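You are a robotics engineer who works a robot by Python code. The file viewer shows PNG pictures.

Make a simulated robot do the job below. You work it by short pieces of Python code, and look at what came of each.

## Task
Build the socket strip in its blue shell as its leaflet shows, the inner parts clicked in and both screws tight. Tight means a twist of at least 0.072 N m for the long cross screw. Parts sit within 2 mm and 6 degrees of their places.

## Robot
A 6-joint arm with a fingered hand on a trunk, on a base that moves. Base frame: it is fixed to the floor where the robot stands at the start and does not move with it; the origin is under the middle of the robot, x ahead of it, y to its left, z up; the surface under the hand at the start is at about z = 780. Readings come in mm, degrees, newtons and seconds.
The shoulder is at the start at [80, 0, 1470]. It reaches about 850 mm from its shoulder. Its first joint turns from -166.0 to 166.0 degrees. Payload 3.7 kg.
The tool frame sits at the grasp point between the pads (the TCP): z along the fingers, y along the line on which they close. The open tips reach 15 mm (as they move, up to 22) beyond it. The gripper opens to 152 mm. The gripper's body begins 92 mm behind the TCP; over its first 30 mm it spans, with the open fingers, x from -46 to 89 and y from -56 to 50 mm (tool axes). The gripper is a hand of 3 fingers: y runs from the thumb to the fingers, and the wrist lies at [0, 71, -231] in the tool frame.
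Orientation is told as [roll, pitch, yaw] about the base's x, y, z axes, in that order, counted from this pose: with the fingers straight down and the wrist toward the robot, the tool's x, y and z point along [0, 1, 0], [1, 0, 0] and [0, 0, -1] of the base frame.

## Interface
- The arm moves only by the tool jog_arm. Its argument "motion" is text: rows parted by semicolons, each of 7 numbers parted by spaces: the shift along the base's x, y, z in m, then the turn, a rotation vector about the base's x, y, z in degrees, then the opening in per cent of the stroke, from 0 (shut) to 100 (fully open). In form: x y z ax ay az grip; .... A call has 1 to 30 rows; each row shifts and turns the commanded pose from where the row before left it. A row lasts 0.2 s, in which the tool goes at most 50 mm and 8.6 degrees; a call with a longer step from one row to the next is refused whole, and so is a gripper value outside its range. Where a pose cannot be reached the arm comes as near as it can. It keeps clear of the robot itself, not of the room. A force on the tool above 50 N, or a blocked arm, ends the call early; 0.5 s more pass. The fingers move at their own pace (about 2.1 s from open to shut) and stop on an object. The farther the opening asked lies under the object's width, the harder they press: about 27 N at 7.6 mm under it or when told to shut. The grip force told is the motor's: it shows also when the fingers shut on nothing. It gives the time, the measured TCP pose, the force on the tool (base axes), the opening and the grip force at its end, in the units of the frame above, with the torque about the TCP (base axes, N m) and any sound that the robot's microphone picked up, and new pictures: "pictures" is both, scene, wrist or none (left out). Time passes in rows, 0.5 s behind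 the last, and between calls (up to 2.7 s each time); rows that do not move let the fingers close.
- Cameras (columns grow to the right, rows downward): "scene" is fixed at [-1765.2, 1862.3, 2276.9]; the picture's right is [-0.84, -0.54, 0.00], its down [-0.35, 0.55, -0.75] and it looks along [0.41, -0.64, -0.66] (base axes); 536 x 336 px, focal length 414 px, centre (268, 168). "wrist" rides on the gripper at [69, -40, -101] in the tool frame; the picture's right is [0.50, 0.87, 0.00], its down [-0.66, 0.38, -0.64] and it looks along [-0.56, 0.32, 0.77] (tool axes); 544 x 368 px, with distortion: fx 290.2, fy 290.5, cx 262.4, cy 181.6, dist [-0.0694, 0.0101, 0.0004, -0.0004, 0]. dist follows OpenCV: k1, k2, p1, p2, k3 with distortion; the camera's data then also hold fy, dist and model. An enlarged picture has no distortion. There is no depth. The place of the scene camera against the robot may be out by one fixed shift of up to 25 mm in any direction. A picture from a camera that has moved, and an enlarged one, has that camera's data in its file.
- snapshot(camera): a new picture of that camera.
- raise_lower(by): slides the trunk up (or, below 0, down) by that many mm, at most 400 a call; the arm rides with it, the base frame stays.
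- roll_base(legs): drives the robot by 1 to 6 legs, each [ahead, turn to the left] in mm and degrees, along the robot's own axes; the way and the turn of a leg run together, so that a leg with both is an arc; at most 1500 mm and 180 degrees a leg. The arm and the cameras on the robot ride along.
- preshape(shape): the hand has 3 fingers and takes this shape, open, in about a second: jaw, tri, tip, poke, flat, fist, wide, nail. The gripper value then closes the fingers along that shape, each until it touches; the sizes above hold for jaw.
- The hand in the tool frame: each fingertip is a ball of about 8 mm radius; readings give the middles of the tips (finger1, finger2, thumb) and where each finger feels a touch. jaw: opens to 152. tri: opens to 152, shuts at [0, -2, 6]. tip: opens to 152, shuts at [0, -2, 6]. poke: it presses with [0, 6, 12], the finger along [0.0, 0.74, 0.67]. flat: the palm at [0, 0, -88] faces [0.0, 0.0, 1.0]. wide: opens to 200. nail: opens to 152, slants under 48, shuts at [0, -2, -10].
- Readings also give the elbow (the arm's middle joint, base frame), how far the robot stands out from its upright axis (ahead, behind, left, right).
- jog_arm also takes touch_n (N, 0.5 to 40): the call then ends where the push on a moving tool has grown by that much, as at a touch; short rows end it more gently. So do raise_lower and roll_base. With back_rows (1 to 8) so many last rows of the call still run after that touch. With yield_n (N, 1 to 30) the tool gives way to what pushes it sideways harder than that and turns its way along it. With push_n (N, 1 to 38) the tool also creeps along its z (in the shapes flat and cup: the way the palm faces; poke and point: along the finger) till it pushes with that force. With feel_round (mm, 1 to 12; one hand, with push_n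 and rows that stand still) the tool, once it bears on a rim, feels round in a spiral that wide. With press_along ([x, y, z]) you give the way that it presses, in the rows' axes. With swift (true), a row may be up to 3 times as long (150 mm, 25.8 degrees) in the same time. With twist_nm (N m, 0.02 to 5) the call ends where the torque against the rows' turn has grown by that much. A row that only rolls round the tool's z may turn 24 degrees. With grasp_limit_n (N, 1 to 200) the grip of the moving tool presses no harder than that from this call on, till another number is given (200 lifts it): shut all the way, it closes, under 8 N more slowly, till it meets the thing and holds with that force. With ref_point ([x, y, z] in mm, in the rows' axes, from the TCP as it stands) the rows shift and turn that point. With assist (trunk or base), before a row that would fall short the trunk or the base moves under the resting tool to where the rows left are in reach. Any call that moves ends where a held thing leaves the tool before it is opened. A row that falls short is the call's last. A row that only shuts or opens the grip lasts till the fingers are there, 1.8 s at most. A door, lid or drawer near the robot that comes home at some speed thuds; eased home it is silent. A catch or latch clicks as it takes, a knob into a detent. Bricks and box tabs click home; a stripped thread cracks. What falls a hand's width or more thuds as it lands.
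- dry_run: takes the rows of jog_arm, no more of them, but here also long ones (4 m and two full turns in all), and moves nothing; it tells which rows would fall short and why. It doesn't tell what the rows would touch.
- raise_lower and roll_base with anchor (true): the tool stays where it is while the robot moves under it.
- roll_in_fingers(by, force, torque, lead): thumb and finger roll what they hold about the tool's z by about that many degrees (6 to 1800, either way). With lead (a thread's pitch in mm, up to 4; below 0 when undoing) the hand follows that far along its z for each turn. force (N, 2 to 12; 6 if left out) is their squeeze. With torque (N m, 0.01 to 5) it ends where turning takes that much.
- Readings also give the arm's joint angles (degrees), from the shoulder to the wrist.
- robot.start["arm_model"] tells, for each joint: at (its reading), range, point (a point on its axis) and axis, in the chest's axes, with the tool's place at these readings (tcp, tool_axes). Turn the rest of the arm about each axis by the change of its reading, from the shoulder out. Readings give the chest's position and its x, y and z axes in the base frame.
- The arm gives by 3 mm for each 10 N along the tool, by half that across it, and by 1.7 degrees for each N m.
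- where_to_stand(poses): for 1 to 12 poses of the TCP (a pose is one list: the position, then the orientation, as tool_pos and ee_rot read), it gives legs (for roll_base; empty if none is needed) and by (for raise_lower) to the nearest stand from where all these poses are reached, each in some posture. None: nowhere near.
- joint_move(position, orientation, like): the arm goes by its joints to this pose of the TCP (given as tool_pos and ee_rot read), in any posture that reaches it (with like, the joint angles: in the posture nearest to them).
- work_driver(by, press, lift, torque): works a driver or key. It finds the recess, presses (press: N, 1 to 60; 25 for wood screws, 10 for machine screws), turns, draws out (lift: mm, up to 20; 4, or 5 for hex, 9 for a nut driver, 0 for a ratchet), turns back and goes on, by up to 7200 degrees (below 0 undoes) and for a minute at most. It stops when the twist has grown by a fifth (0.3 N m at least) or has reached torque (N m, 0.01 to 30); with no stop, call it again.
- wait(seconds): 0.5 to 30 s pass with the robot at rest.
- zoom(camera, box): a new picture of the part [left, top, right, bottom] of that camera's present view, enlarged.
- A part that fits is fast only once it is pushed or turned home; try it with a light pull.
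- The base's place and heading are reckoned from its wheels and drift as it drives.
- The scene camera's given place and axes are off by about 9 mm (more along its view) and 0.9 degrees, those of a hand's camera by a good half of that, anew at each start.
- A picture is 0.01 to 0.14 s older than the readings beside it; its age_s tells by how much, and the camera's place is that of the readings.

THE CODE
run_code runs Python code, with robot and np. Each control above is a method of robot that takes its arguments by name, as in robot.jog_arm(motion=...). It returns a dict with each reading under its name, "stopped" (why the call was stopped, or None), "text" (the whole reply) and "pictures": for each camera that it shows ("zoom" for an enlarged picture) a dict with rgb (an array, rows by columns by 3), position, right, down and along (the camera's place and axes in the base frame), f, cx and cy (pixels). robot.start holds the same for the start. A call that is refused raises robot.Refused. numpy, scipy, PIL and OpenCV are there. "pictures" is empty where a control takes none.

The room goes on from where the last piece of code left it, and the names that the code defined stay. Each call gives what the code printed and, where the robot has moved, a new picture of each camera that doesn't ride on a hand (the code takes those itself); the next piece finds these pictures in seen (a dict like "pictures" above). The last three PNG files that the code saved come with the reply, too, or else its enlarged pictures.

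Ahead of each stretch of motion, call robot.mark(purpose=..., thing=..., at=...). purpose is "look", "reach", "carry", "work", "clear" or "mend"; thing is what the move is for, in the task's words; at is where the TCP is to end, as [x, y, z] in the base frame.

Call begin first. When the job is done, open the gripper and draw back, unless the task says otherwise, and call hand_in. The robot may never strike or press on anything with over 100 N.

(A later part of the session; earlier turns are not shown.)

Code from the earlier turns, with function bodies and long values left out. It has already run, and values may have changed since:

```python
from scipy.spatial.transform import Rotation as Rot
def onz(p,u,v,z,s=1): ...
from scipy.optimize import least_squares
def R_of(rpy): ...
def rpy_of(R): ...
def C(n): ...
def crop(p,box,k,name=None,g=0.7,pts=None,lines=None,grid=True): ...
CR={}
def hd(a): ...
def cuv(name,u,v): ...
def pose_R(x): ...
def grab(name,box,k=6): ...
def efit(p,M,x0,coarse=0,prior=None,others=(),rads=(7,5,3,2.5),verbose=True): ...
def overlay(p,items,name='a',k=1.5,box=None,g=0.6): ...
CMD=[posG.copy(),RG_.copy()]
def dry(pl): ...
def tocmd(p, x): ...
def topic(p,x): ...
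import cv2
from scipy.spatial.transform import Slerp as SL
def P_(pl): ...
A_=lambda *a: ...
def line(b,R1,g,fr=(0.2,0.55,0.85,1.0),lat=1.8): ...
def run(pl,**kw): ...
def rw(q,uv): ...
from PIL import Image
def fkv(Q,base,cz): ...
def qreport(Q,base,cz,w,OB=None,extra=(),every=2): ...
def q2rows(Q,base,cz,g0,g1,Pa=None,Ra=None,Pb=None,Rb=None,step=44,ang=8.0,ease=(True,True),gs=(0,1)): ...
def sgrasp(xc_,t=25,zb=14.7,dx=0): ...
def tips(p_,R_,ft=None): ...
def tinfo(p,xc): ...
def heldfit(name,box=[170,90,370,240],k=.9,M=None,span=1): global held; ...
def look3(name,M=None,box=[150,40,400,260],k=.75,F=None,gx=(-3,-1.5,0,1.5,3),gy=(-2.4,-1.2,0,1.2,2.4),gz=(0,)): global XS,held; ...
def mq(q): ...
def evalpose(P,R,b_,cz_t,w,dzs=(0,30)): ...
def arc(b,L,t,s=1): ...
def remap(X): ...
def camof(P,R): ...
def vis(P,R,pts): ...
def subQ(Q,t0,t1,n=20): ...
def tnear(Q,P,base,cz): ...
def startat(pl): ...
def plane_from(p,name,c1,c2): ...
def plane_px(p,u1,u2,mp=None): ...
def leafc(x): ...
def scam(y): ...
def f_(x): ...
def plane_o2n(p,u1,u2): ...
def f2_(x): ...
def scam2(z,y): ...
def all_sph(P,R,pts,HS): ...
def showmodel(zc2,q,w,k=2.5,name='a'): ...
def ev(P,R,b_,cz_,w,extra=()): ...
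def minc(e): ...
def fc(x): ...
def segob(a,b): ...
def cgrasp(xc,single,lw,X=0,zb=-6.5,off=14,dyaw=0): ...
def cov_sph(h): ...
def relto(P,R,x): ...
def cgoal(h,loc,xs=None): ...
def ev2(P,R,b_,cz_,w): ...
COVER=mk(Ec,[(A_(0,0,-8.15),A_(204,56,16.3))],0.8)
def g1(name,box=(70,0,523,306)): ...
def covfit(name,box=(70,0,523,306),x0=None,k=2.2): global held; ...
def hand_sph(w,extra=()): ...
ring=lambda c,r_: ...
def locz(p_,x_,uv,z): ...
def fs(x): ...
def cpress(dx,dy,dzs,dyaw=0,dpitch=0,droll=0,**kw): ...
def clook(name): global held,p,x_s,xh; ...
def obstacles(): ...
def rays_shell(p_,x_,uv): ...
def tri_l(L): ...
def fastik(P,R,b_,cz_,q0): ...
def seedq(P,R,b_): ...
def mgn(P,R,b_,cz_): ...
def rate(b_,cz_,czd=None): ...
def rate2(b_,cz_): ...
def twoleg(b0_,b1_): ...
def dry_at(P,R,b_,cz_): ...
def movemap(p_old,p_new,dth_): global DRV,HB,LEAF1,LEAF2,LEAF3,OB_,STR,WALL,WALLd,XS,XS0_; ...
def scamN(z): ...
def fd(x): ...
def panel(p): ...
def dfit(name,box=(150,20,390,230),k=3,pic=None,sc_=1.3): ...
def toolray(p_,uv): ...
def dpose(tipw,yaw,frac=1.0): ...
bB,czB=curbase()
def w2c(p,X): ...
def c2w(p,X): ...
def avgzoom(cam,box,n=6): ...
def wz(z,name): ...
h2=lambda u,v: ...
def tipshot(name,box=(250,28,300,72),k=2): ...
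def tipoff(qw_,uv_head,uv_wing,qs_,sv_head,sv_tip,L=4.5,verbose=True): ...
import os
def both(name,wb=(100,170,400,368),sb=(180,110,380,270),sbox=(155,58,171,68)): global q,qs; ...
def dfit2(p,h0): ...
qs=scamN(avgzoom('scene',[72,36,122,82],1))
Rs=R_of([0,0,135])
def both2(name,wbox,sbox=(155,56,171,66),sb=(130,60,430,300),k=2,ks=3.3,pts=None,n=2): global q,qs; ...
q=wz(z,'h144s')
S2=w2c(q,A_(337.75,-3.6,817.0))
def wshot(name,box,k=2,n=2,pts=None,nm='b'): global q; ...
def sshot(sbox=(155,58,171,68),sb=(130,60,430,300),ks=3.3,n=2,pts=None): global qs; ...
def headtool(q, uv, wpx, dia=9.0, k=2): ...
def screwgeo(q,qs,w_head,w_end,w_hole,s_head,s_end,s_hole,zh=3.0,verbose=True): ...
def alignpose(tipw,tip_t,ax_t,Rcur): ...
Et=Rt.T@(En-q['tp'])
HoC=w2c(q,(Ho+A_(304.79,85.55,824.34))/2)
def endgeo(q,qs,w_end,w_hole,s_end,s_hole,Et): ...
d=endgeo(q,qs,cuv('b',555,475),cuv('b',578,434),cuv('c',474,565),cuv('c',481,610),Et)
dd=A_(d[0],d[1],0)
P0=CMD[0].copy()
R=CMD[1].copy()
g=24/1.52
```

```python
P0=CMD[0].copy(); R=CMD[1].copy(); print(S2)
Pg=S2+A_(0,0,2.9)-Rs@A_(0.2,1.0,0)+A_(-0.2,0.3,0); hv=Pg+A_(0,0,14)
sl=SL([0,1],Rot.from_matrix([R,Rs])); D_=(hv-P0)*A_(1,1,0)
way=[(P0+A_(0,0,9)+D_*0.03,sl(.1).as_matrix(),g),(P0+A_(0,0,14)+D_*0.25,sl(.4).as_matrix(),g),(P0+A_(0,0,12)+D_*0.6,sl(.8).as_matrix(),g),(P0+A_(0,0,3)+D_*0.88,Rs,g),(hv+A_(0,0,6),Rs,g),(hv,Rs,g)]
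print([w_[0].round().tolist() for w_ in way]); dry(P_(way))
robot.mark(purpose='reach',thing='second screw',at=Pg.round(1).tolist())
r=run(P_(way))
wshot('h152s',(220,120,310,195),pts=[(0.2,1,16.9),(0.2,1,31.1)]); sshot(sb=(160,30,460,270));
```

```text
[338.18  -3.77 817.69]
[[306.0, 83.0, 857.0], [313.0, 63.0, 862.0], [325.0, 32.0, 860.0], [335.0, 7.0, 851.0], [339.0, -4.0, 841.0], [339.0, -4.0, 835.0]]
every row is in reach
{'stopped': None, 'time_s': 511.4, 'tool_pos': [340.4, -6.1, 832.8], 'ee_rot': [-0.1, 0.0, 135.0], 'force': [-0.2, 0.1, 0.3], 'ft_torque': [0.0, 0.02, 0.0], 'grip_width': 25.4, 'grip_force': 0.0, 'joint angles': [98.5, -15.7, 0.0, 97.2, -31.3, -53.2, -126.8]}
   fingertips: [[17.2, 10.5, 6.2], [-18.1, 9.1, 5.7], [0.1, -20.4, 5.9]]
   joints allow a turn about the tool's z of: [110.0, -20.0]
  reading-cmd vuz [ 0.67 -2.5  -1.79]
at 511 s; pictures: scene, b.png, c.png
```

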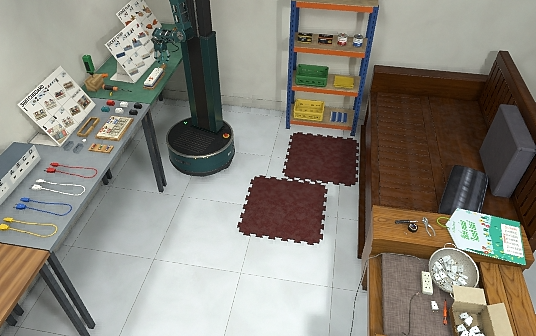

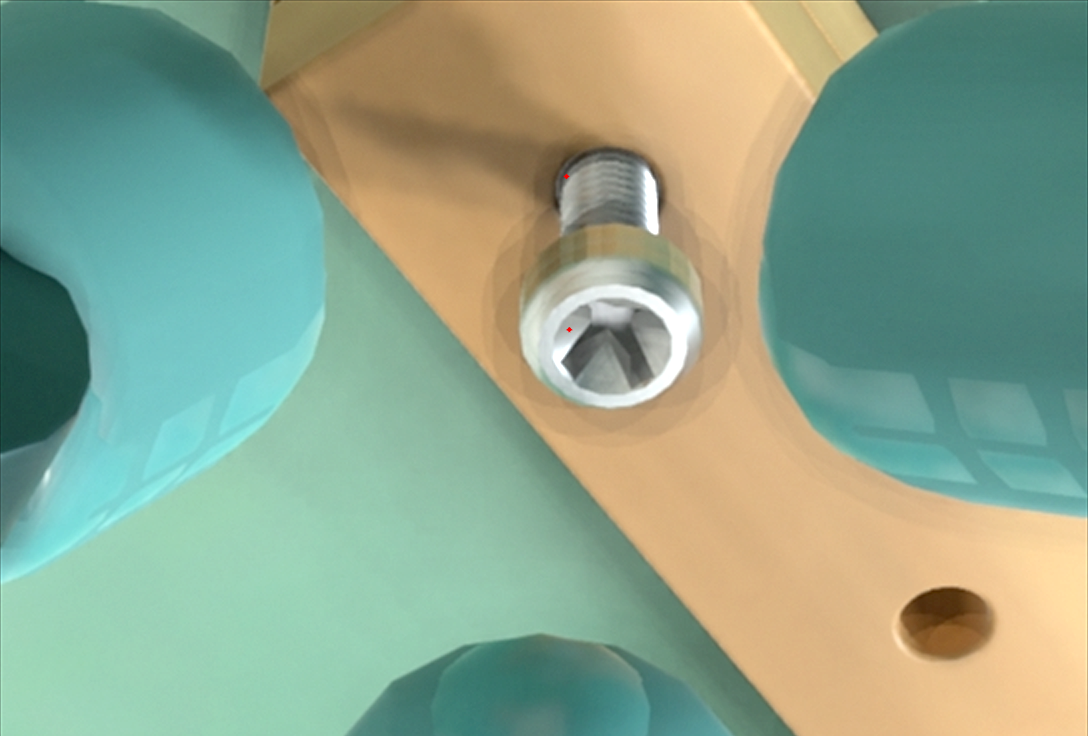

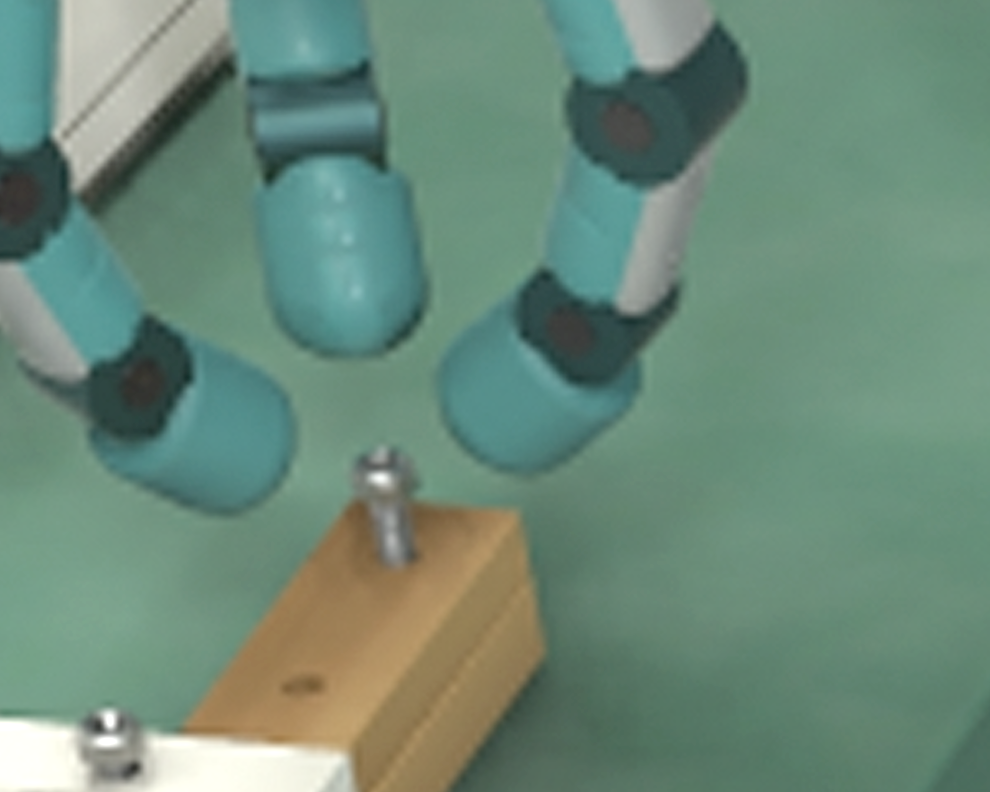

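```python
print(headtool(q,cuv('b',611,345),183))
for z in (815,817):
    a=onz(q,*cuv('b',611,345),z); hl=onz(q,*cuv('b',944,623),z-14.2); print(z,np.linalg.norm((a-hl)[:2]).round(2),(R_of(q['rpy']).T@(a-q['tp'])).round(2))
```

```text
[ 0.2   3.4  17.32]
815 36.47 [-0.86  4.1  19.16]
817 36.04 [ 0.29  3.34 17.16]
at 511 s; pictures: none, as the robot has not moved
```

```python
Pg=CMD[0]+CMD[1]@(A_(0.27,3.35,17.2)-A_(0.2,1.0,3.0))
r=run(line(Pg,Rs,20/1.52,fr=(0.35,0.75,1.0)),touch_n=3)
wshot('h153s',(220,145,310,210),pts=[(0.2,1,3.0),(0.2,1,17.2)]);
```

```text
{'stopped': None, 'time_s': 512.4, 'tool_pos': [338.4, -4.3, 819.2], 'ee_rot': [-0.1, 0.0, 134.9], 'force': [1.0, 0.4, -0.1], 'ft_torque': [-0.03, -0.02, -0.02], 'grip_width': 19.2, 'grip_force': 0.1, 'joint angles': [98.0, -15.4, 0.0, 93.8, -32.9, -50.9, -124.1]}
   fingertips: [[16.1, 9.4, 6.0], [-14.7, 9.3, 5.4], [-0.1, -18.1, 6.3]]
   joints allow a turn about the tool's z of: [120.0, -20.0]
  reading-cmd vuz [ 0.47 -2.22 -1.19]
at 512 s; pictures: scene, b.png
```

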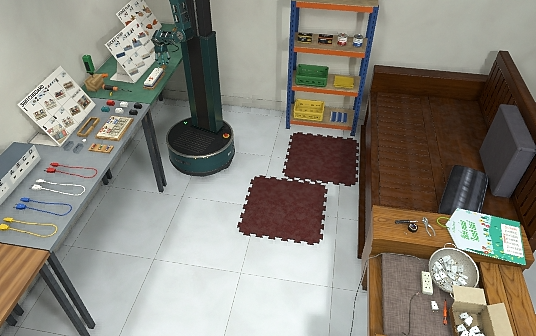

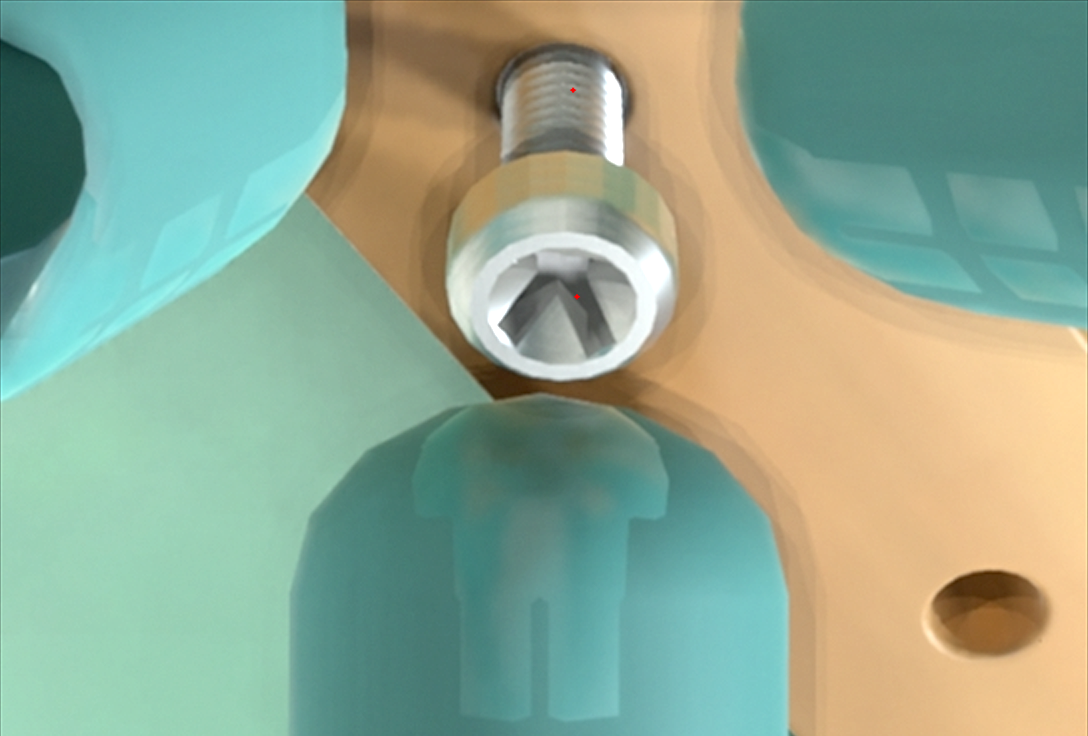

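```python
r=run(P_([(CMD[0].copy(),Rs,0)]*5),grasp_limit_n=8)
ok=all(t is not None for t in r.get('touch',[None]))
print(ok)
hB=HoC+A_(-0.5,0.45,0); hA=hB+hd(109.85)*184; print(hB,hA)
RA_=R_of([0,0,165]); P0=CMD[0].copy(); hv=hA+A_(0,0,37)-RA_@A_(0.8,2.2,0); D_=(hv-P0)*A_(1,1,0)
sl=SL([0,1],Rot.from_matrix([Rs,RA_]))
way=[(P0+A_(0,0,z),Rs,0) for z in (2,7,15,28)]+[(P0+D_*s+A_(0,0,z),sl(t).as_matrix(),0) for s,z,t in((.03,44,.02),(.11,57,.1),(.23,64,.22),(.37,66,.36),(.51,66,.5),(.65,65,.65),(.78,62,.8),(.89,56,.92),(.97,48,.99))]+[(hv,RA_,0)]
print([(w_[0].round().tolist(),int(mgn(w_[0],w_[1],bB,czB)[0])) for w_ in way]); t=dry(P_(way))
if ok and t.startswith('every'):
    robot.mark(purpose='carry',thing='second screw',at=(hA+A_(0,0,16)).round(1).tolist())
    r=run(P_(way))
    wshot('h154s',(232,105,312,185),n=3); sshot(sbox=(143,76,159,86),sb=(130,60,430,300),ks=3.3,n=3,pts=[hA]);
```

```text
{'stopped': None, 'time_s': 514.4, 'tool_pos': [338.4, -4.3, 819.3], 'ee_rot': [-0.1, 0.1, 135.0], 'force': [0.3, -0.4, -0.1], 'ft_torque': [0.02, -0.03, -0.01], 'grip_width': 4.6, 'grip_force': 7.4, 'joint angles': [98.0, -15.4, 0.0, 93.8, -32.9, -50.9, -124.1]}
   mean force: [0.05, 0.06, 0.12]
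   fingertips: [[8.6, 4.6, 6.2], [-7.7, 4.9, 6.1], [-0.2, -10.0, 5.6]]
   touch: [[4.0, 1.8, 6.4], [-4.2, 2.7, 5.1], [0.5, -4.3, 4.9]]
   joints allow a turn about the tool's z of: [120.0, -20.0]
  reading-cmd vuz [ 0.47 -2.22 -1.09]
True
[303.28  87.27 823.58] [240.81 260.34 823.58]
[([337.0, -2.0, 822.0], 36), ([337.0, -2.0, 827.0], 37), ([337.0, -2.0, 835.0], 38), ([337.0, -2.0, 848.0], 41), ([334.0, 5.0, 864.0], 40), ([327.0, 27.0, 877.0], 37), ([316.0, 58.0, 884.0], 34), ([302.0, 95.0, 886.0], 30), ([289.0, 132.0, 886.0], 19), ([276.0, 169.0, 885.0], 15), ([264.0, 203.0, 882.0], 18), ([253.0, 232.0, 876.0], 25), ([246.0, 253.0, 868.0], 28), ([243.0, 261.0, 861.0], 29)]
every row is in reach
{'stopped': None, 'time_s': 517.5, 'tool_pos': [245.8, 259.9, 859.7], 'ee_rot': [0.1, 0.3, 164.9], 'force': [0.4, 0.5, -0.2], 'ft_torque': [0.04, 0.0, 0.04], 'grip_width': 4.1, 'grip_force': 8.5, 'joint angles': [24.2, -10.4, 0.0, 98.6, -40.2, -85.2, -92.8]}
   fingertips: [[7.5, 4.3, 4.6], [-5.3, 3.7, 4.8], [0.4, -6.8, 5.3]]
   touch: [[1.8, 1.6, 5.0], [-2.1, 1.7, 4.5], [0.0, -0.6, 3.7]]
   joints allow a turn about the tool's z of: [50.0, -60.0]
  reading-cmd vuz [ 2.22 -1.61 -0.88]
at 518 s; pictures: scene, b.png, c.png
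```

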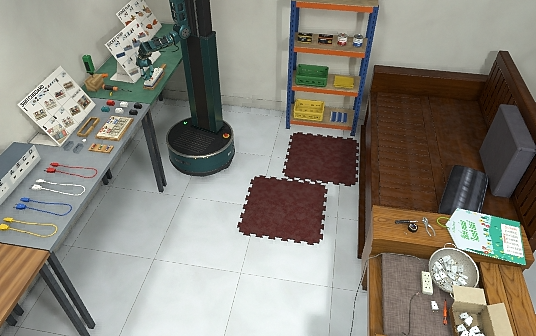

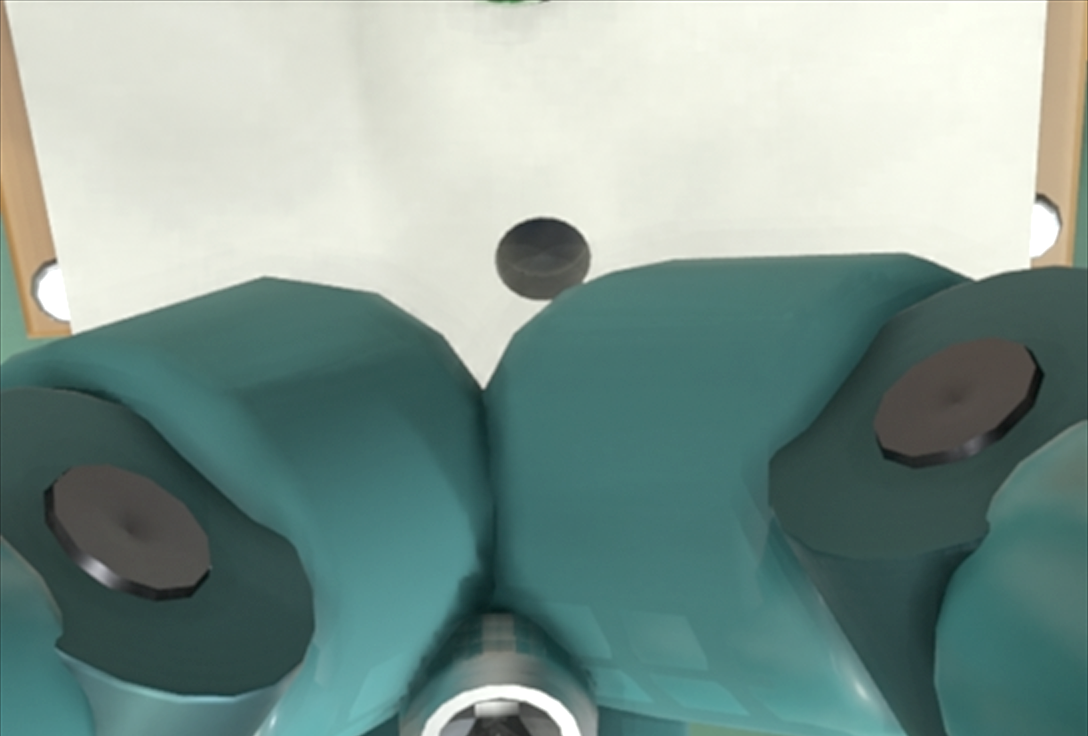

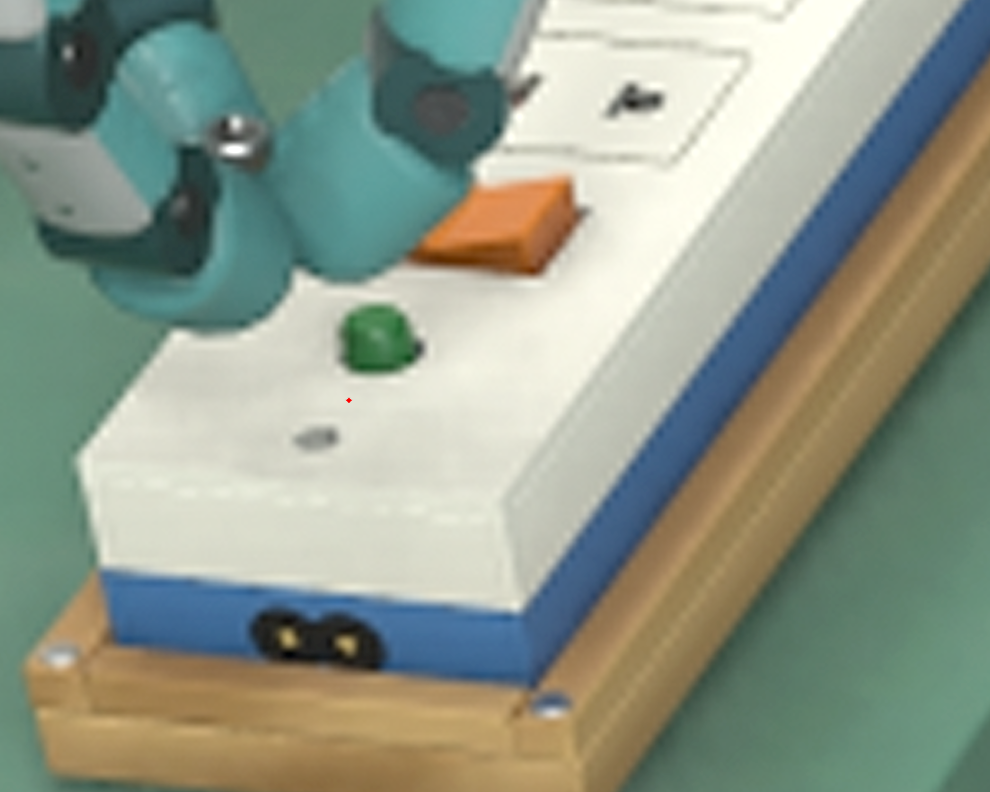

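```python
qhole=q; CR['bh']=CR['b']
wshot('h155s',(235,165,295,225),n=3); sshot(sbox=(143,74,159,84),sb=(130,90,290,230),ks=6,n=5); print(q['f'])
```

```text
1794.9
at 518 s; pictures: b.png, c.png
```

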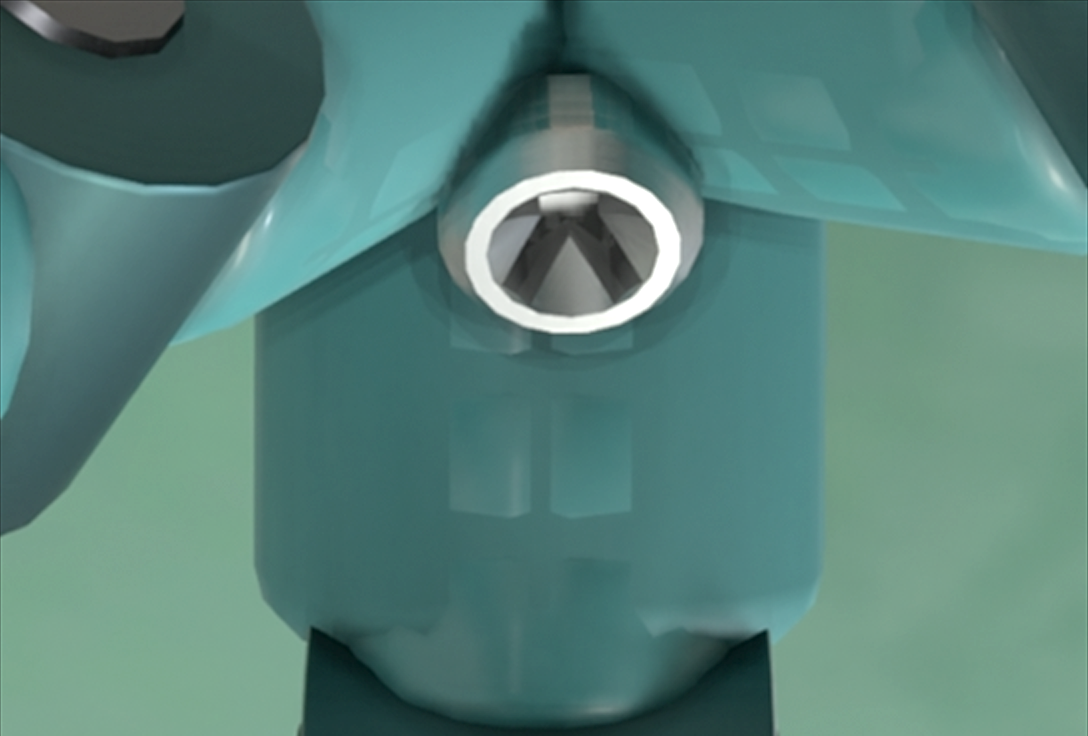

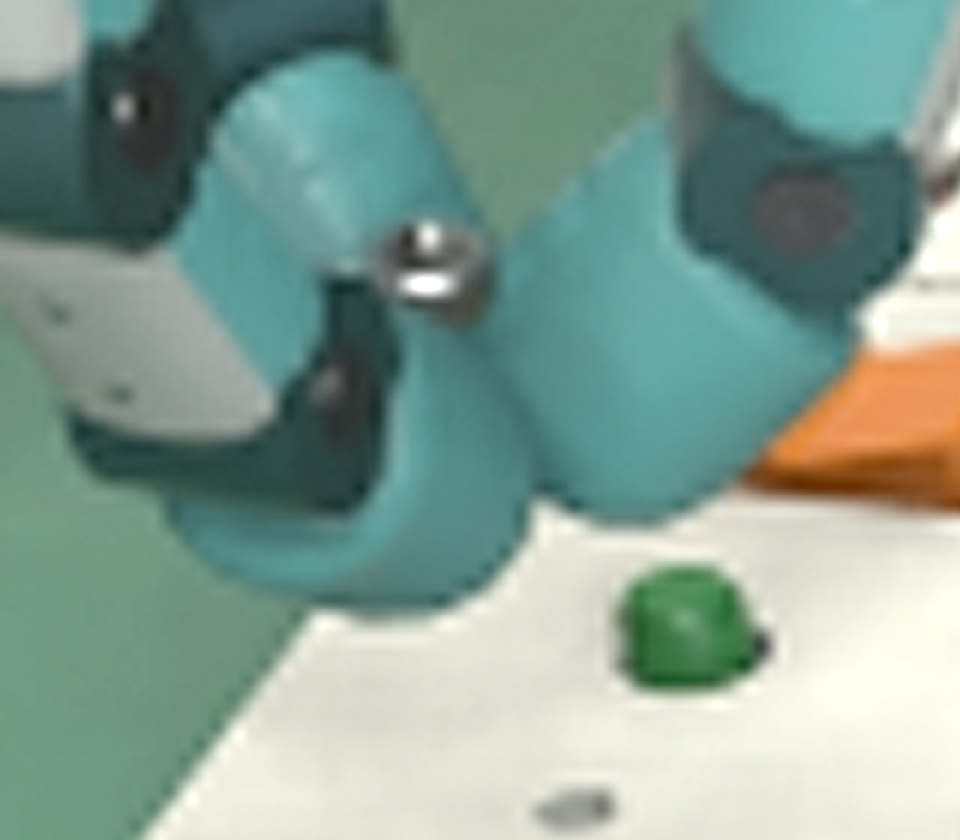

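```python
o,d=toolray(q,cuv('b',573,252)); al=R_of(q['rpy']).T@q['along']
for z in (-14,-12,-10,-8,-6,-4): X=o+d*(z-o[2])/d[2]; print(X.round(2),'ring px',round(6.97*q['f']*2/((X-o)@al),1))
qq=C('h145s'); o,d=toolray(qq,h2(569,296)); X=o+d*(2.88-o[2])/d[2]; al=R_of(qq['rpy']).T@qq['along']; print('ref depth',(X-o)@al,180*((X-o)@al)/qq['f']/2)
print(q['rgb'].shape,q['cx'],q['cy'])
Ho=onz(qhole,*cuv('bh',543,258),823.9); print(Ho,np.linalg.norm(onz(qhole,*cuv('bh',496,258),823.9)-onz(qhole,*cuv('bh',591,258),823.9)))
Rt=R_of(q['rpy']); o,d=rw(qs,cuv('c',575,808)); off=(Ho-o)-d*((Ho-o)@d); o,d=rw(qs,cuv('c',429,250)); X,res=tri_l([(o+off,d),rw(q,cuv('b',573,252))]); print(res,Rt.T@(X-q['tp']),q['tp'],off)
```

```text
[  5.26  -2.49 -14.  ] ring px 225.1
[  3.8  -1.6 -12. ] ring px 219.9
[  2.34  -0.71 -10.  ] ring px 214.9
[ 0.88  0.19 -8.  ] ring px 210.2
[-0.58  1.08 -6.  ] ring px 205.6
[-2.04  1.97 -4.  ] ring px 201.3
ref depth 127.99188567177114 6.9640709210201335
(371, 544, 3) 255.8 102.5
[241.66 259.91 823.9 ] 5.450766169582212
[0.17, 0.17] [ 0.42  0.65 -7.13] [244.95 260.59 860.19] [-1.53 -4.92  3.99]
at 518 s; pictures: none, as the robot has not moved
```

```python
from scipy.ndimage import map_coordinates, gaussian_filter1d
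def ringpts(q,c,rx,ry,fr=(0.62,0.88,1.18),n=72):
    g=q['rgb'].astype(float).min(2); O=[];I=[]
    for a in np.linspace(0,2*np.pi,n,endpoint=False):
        s=np.linspace(fr[0],fr[2],200); u=c[0]+rx*s*np.cos(a); v=c[1]+ry*s*np.sin(a); pr=map_coordinates(g,[v,u],order=3); gr=gaussian_filter1d(pr,3,order=1)
        m=s<fr[1]; i=np.argmax(np.where(m,gr,-9)); j=np.argmin(np.where(~m,gr,9)); I.append((u[i],v[i])); O.append((u[j],v[j]))
    return np.array(O),np.array(I)
def ringfit(q,sets,z=None,rr=None):
    rays=[[toolray(q,uv) for uv in s_] for s_ in sets]; o=rays[0][0][0]; Ds=[np.array([d for _,d in r_]) for r_ in rays]
    def f(x):
        c=A_(x[0],x[1],z if z is not None else x[4]); n=A_(np.tan(np.radians(x[2])),np.tan(np.radians(x[3])),1); n/=np.linalg.norm(n); out=[]
        for k,D in enumerate(Ds):
            X=o+D*(((c-o)@n)/(D@n))[:,None]; out.append(np.linalg.norm(X-c,axis=1)-(x[4+k] if z is not None else rr[k]))
        return np.concatenate(out)
    x0=[0,0,0,0]+([3.5,2.8][:len(sets)] if z is not None else [-8])
    s=least_squares(f,x0,loss='soft_l1',f_scale=0.03); print(s.x.round(3),'rms',np.median(np.abs(s.fun)).round(3)); return s.x
O,I=ringpts(q,cuv('b',573,252),54,41)
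for z in (-7,-9): x=ringfit(q,[O,I],z=z); ringfit(q,[O],z=z); ringfit(q,[I],z=z)
im=crop(q,[200,40,380,200],5,None,g=0.8)
for u,v in np.r_[O,I]: cv2.circle(im,(int((u-200+.5)*5),int((v-40+.5)*5)),2,(255,0,0),-1)
Image.fromarray(im).save('a.png')
q3=C('h153s'); O3,I3=ringpts(q3,h2(562,306),47,37); ringfit(q3,[O3,I3],z=2.6); ringfit(q3,[O3],z=2.6); ringfit(q3,[I3],z=2.6)
im=crop(q3,[190,60,370,220],5,None,g=0.8)
for u,v in np.r_[O3,I3]: cv2.circle(im,(int((u-190+.5)*5),int((v-60+.5)*5)),2,(255,0,0),-1)
Image.fromarray(im).save('b.png')
crop(q3,[0,0,544,368],2,'tmp'); os.remove('tmp.png')
for z in (2,3):
    a=toolray(q3,h2(562,306)); b=toolray(q3,h2(987,613)); A=a[0]+a[1]*(z-a[0][2])/a[1][2]; B_=b[0]+b[1]*(z+14.2-b[0][2])/b[1][2]; print(z,np.linalg.norm((A-B_)[:2]),A)
```

```text
[ 0.1   0.64 -0.71 -2.29  3.61  2.86] rms 0.013
[ 0.1   0.64 -0.8  -2.25  3.61] rms 0.013
[ 0.1   0.63 -0.57 -2.35  2.87] rms 0.014
[ 1.56 -0.26 -0.71 -2.29  3.53  2.8 ] rms 0.013
[ 1.56 -0.25 -0.8  -2.25  3.53] rms 0.012
[ 1.56 -0.26 -0.57 -2.35  2.8 ] rms 0.014
[-0.27  0.62  0.51 -0.17  3.65  2.88] rms 0.027
[-0.32  0.58  2.17 -2.46  3.77] rms 0.056
[-0.23  0.64 -0.14  1.81  2.83] rms 0.028
2 35.8752504369001 [0.16 0.36 2.  ]
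3 36.108119664505686 [-0.5   0.76  3.  ]
at 518 s; pictures: a.png, b.png
```

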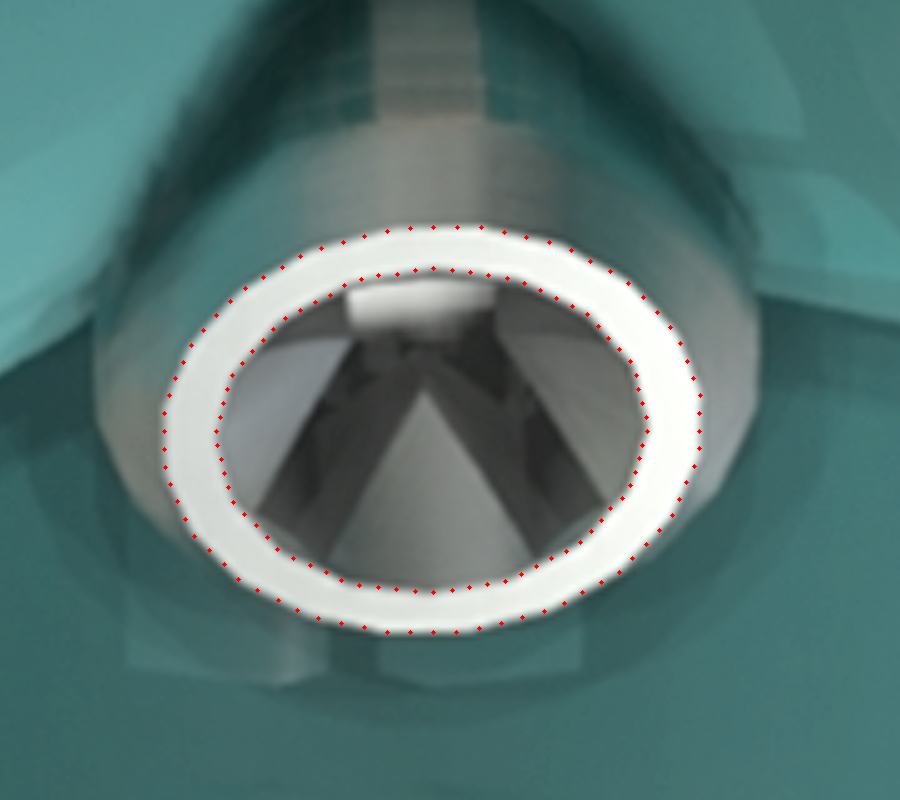

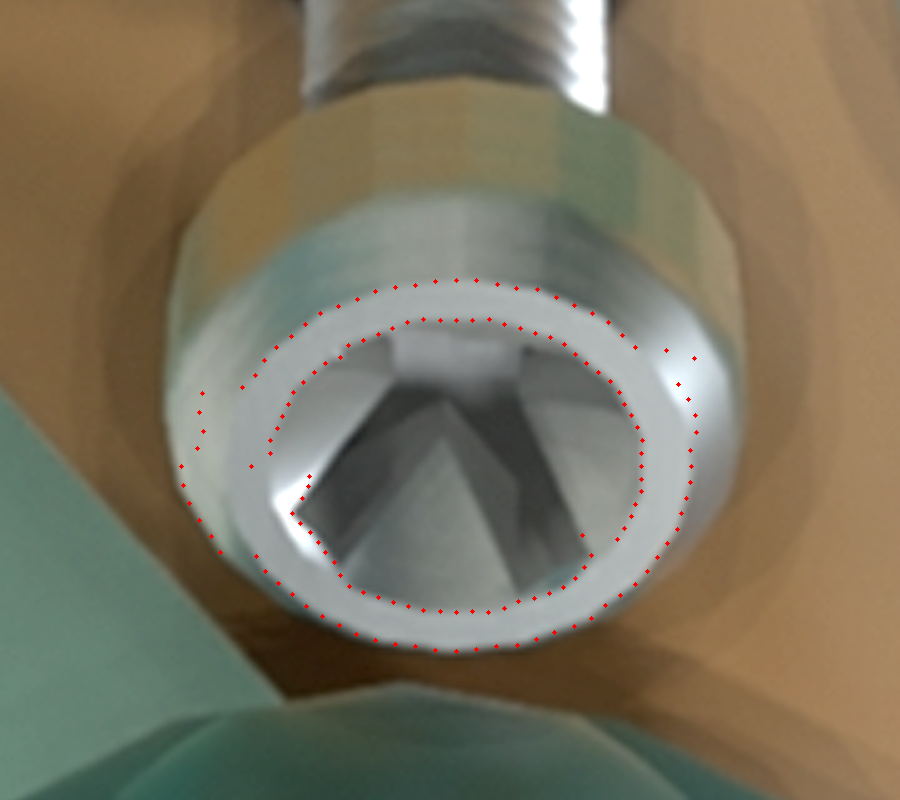

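```python
lvl=lambda y:np.array([y[4]/.2,y[5]/.2])
def coverfit(name,box=(185,20,365,170),x0=None,k=3,ov=1.6):
    p=grab(name,list(box),k=k)
    x0=topic(p,XCc if x0 is None else x0)
    x=efit(p,COVER,x0,rads=(12,8,5,3,2.5),prior=lvl); overlay(p,[(COVER,x)],'a',ov); return p,x
XCc=np.r_[(hA+hB)/2,109.85,0,0]
p,xc=coverfit('h156s'); hole=xc[:3]+pose_R(xc)@A_(92,0,0); Rt=R_of(p['rpy']); print(hole,Rt.T@(hole-p['tp']))
print('direct',R_of(qhole['rpy']).T@(onz(qhole,*cuv('bh',543,258),hole[2]+qhole['tp'][2]-p['tp'][2])-qhole['tp']))
print('pins etc',COVER['P'].min(0),COVER['P'].max(0))
```

```text
h156s (462, 561, 3) 2 tiles axes spread 0.0
fit [273.11, 174.14, 823.4, 110.13, 0.0, 0.06] n 226 / 256 rms 0.53 sd [0.13, 0.11, 0.28, 0.12, 0.2, 0.19]
[241.45 260.52 823.3 ] [ 0.95  3.57 36.88]
direct [ 1.2   3.4  36.88]
pins etc [-102.   -28.   -16.3] [102.  28.   0.]
at 518 s; pictures: a.png
```

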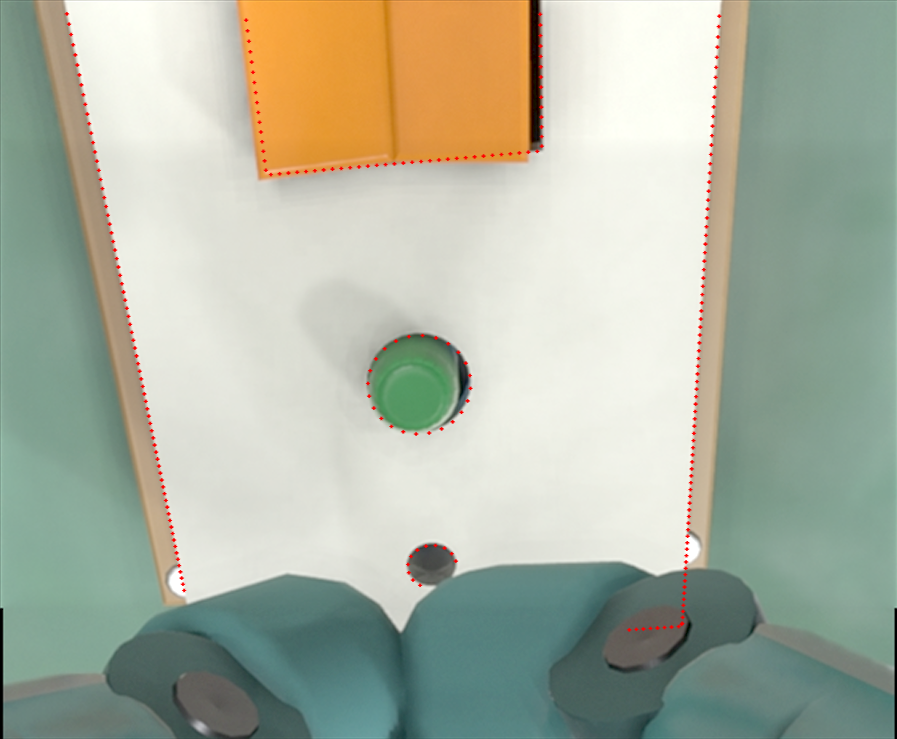

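```python
Et2=A_(-0.3,-0.1,16.9); At2=A_(np.tan(np.radians(-0.7)),np.tan(np.radians(-2.3)),1); At2/=np.linalg.norm(At2)
BIAS=Rt@A_(0.25,-0.17,0)
HoA=w2c(p,hole+BIAS); XCc=tocmd(p,xc)
Pn,Rn=alignpose(HoA+A_(0,0,2.3),Et2,At2,R_of([0,0,167])); print(Pn-CMD[0],rpy_of(Rn))
r=run(line(Pn,Rn,0,fr=(0.2,0.5,0.8,0.95,1.0),lat=1.8),touch_n=2)
def checkA(n1,n2):
    global p,xc,XCc
    p,xc=coverfit(n1,box=(170,20,360,190)); Rt=R_of(p['rpy']); hole=xc[:3]+pose_R(xc)@A_(92,0,0)+BIAS; XCc=tocmd(p,xc)
    wshot(n2,(235,165,295,225),n=2); 
    O,I=ringpts(q,RC_,54,41); x=ringfit(q,[O,I],rr=(3.625,2.875))
    n=A_(np.tan(np.radians(x[2])),np.tan(np.radians(x[3])),1); n/=np.linalg.norm(n); E=A_(x[0],x[1],x[4])+n*23.7
    print('hole in tool',(Rt.T@(hole-p['tp'])).round(2),'end by ring',E.round(2),'axis world deg',np.degrees((Rt@n)[:2]).round(1),'hole-end world',(hole-p['tp']-Rt@Et2).round(2))
    return hole-p['tp']-Rt@Et2,x
RC_=np.array(h2(573,252))
d,x=checkA('h157s','h158s')
```

```text
[ -3.05  -0.5  -17.68] [  0.7   -2.3  166.99]
{'stopped': None, 'time_s': 518.9, 'tool_pos': [241.6, 258.5, 840.5], 'ee_rot': [0.4, -2.0, 166.9], 'force': [0.0, -0.3, -0.5], 'ft_torque': [-0.01, 0.03, 0.01], 'grip_width': 4.1, 'grip_force': 7.8, 'joint angles': [25.6, -10.2, 0.0, 95.0, -38.1, -81.0, -93.7]}
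   fingertips: [[7.5, 4.3, 4.6], [-5.3, 3.7, 4.8], [0.4, -6.8, 5.3]]
   touch: [[2.7, 2.3, 5.2], [-2.3, 2.0, 5.1], [-0.5, -1.1, 4.2]]
   joints allow a turn about the tool's z of: [60.0, -60.0]
  reading-cmd vuz [ 0.81 -2.   -2.39]
h157s (523, 587, 3) 4 tiles axes spread 0.0
fit [273.21, 172.74, 823.7, 109.9, 0.03, 0.05] n 224 / 243 rms 0.59 sd [0.12, 0.1, 0.24, 0.11, 0.19, 0.18]
[-0.15  0.8  -0.66 -2.35 -6.66] rms 0.014
hole in tool [-0.92 -1.12 19.18] end by ring [-0.42 -0.17 17.02] axis world deg [0.4 0.2] hole-end world [ 1.05  0.37 -2.31]
at 519 s; pictures: scene, a.png, b.png
```

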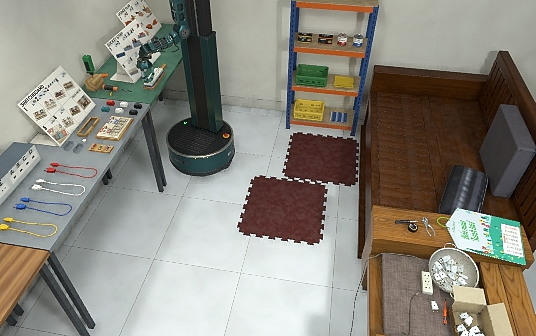

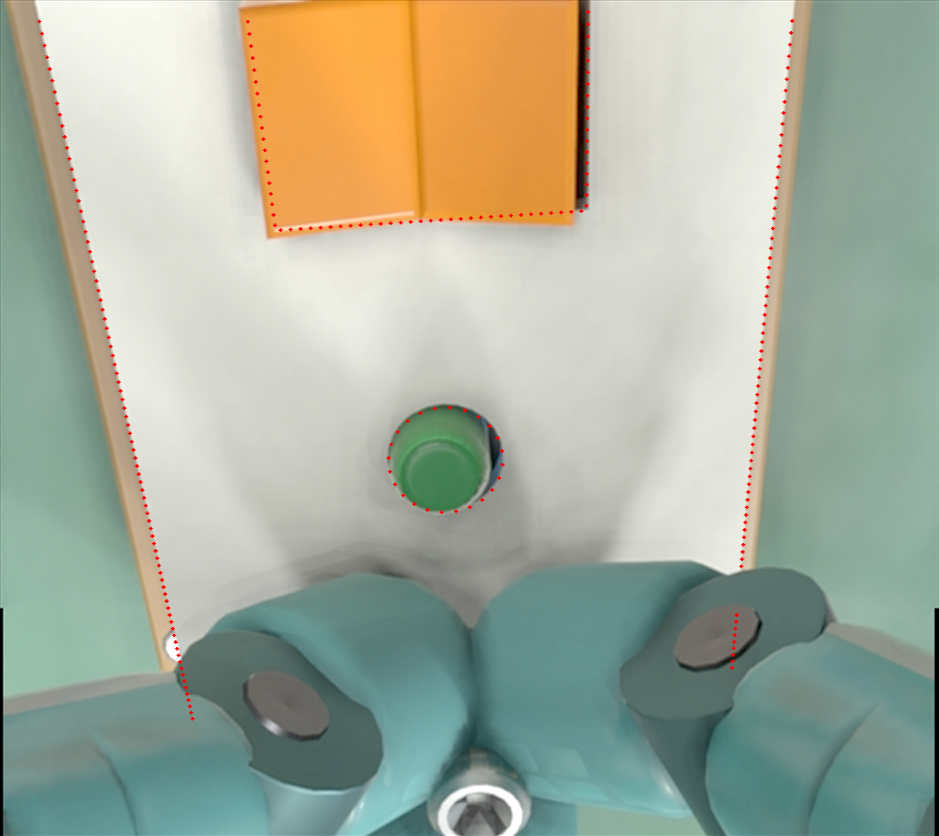

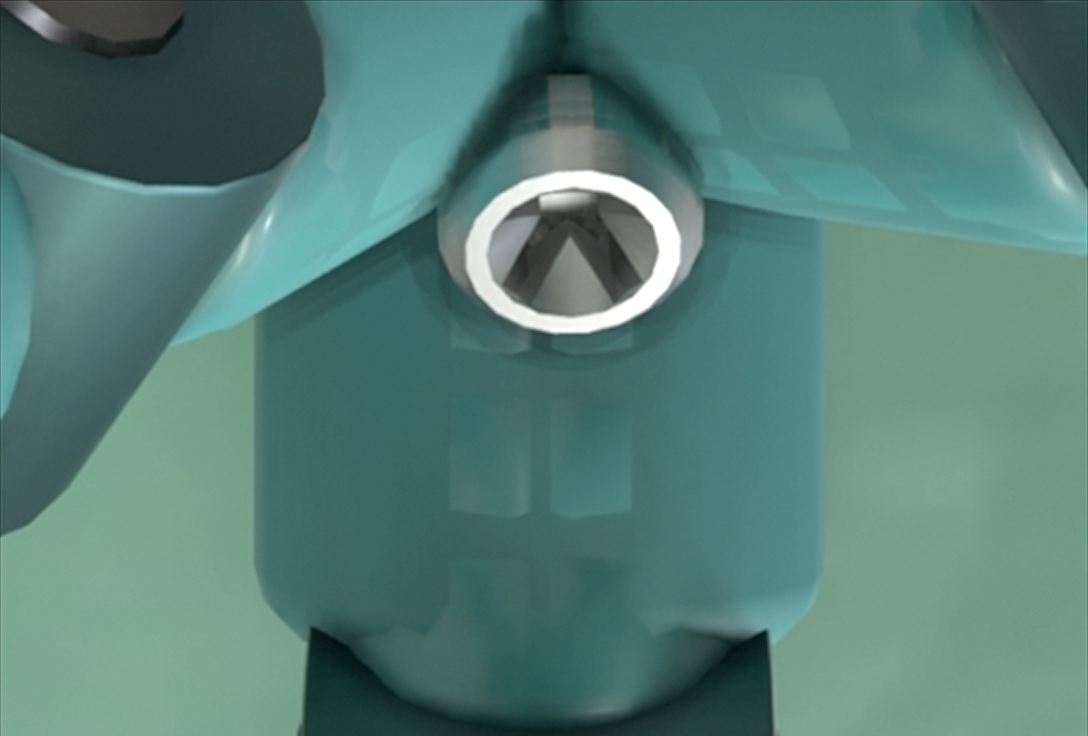

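```python
P0=CMD[0].copy(); R=CMD[1].copy()
r=run(P_([(P0+A_(0.9,0.33,-0.7),R,0),(P0+A_(0.9,0.33,-1.3),R,0)]),touch_n=2)
d,x=checkA('h159s','h160s'); os.remove('b.png')
```

```text
{'stopped': None, 'time_s': 519.8, 'tool_pos': [242.9, 258.6, 839.7], 'ee_rot': [0.4, -2.0, 166.9], 'force': [-0.2, 0.4, 0.9], 'ft_torque': [-0.03, 0.0, 0.01], 'grip_width': 4.1, 'grip_force': 7.6, 'joint angles': [25.7, -10.1, 0.0, 94.6, -38.1, -80.8, -93.6]}
   fingertips: [[7.5, 4.3, 4.6], [-5.3, 3.7, 4.8], [0.4, -6.8, 5.3]]
   touch: [[2.5, 2.6, 5.3], [-1.9, 2.5, 5.0], [0.4, -0.9, 4.3]]
   joints allow a turn about the tool's z of: [60.0, -60.0]
  reading-cmd vuz [ 1.1  -2.37 -1.89]
h159s (523, 587, 3) 4 tiles axes spread 0.0
fit [274.93, 173.49, 824.46, 109.98, 0.02, 0.07] n 220 / 242 rms 0.58 sd [0.12, 0.1, 0.24, 0.12, 0.19, 0.18]
[-0.17  0.81 -0.68 -2.34 -6.64] rms 0.013
hole in tool [-0.3  -0.6  17.59] end by ring [-0.45 -0.16 17.04] axis world deg [0.5 0.1] hole-end world [ 0.47 -0.11 -0.71]
at 520 s; pictures: scene, a.png
```

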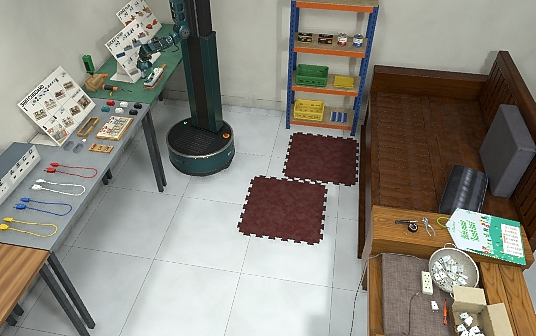

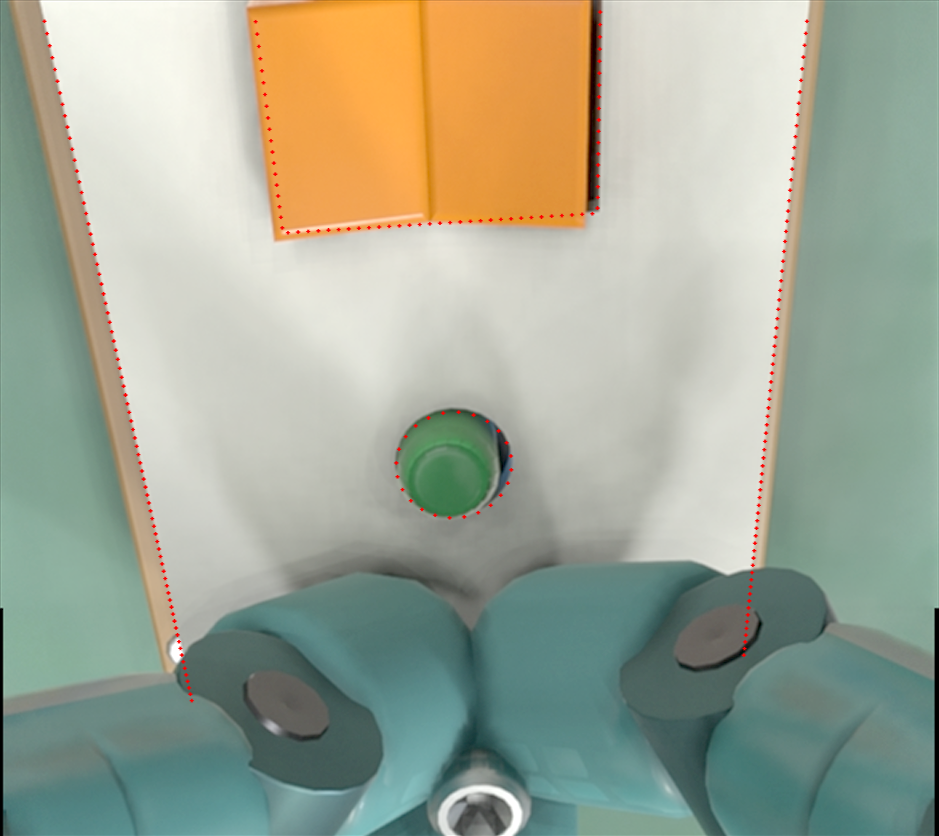

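```python
P0=CMD[0].copy(); R=CMD[1].copy()
r=run(P_([(P0+A_(0.45,-0.1,-z),R,0) for z in (0.3,1.0,1.8,2.6,3.4,4.2,5,5.8,6.6,7.4)]),touch_n=1.6)
d,x=checkA('h161s','h162s'); sshot(sbox=(143,76,159,86),sb=(130,70,290,210),ks=6,n=3)
```

```text
{'stopped': "stopped in row 9: the force on the tool changed by as much as was asked; the commanded pose now lies on the row's line, as far along as the tool got", 'time_s': 522.1, 'tool_pos': [242.6, 259.4, 836.4], 'ee_rot': [0.4, -2.0, 166.9], 'force': [0.3, 0.0, -0.7], 'ft_torque': [-0.01, -0.01, -0.02], 'grip_width': 4.1, 'grip_force': 8.5, 'joint angles': [25.8, -9.8, 0.0, 93.4, -38.2, -80.0, -93.2]}
   fingertips: [[7.5, 4.3, 4.6], [-6.1, 2.8, 4.1], [-0.4, -6.0, 4.2]]
   touch: [[2.1, 1.9, 5.0], [-1.9, 1.9, 4.7], [-0.6, -2.2, 5.3]]
   joints allow a turn about the tool's z of: [70.0, -60.0]
   stopped in row 9: the force on the tool changed by as much as was asked; the commanded pose now lies on the row's line, as far along as the tool got
  reading-cmd vuz [ 0.74 -1.25  2.21]
h161s (523, 587, 3) 4 tiles axes spread 0.0
fit [273.94, 173.71, 824.07, 109.97, 0.03, 0.05] n 220 / 229 rms 0.62 sd [0.11, 0.09, 0.23, 0.12, 0.19, 0.18]
[-0.14  0.91 -0.7  -2.51 -6.68] rms 0.013
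hole in tool [ 0.01  0.2  13.3 ] end by ring [-0.43 -0.13 17.  ] axis world deg [0.6 0.2] hole-end world [-0.23 -0.24  3.61]
at 522 s; pictures: scene, a.png, b.png, c.png
```

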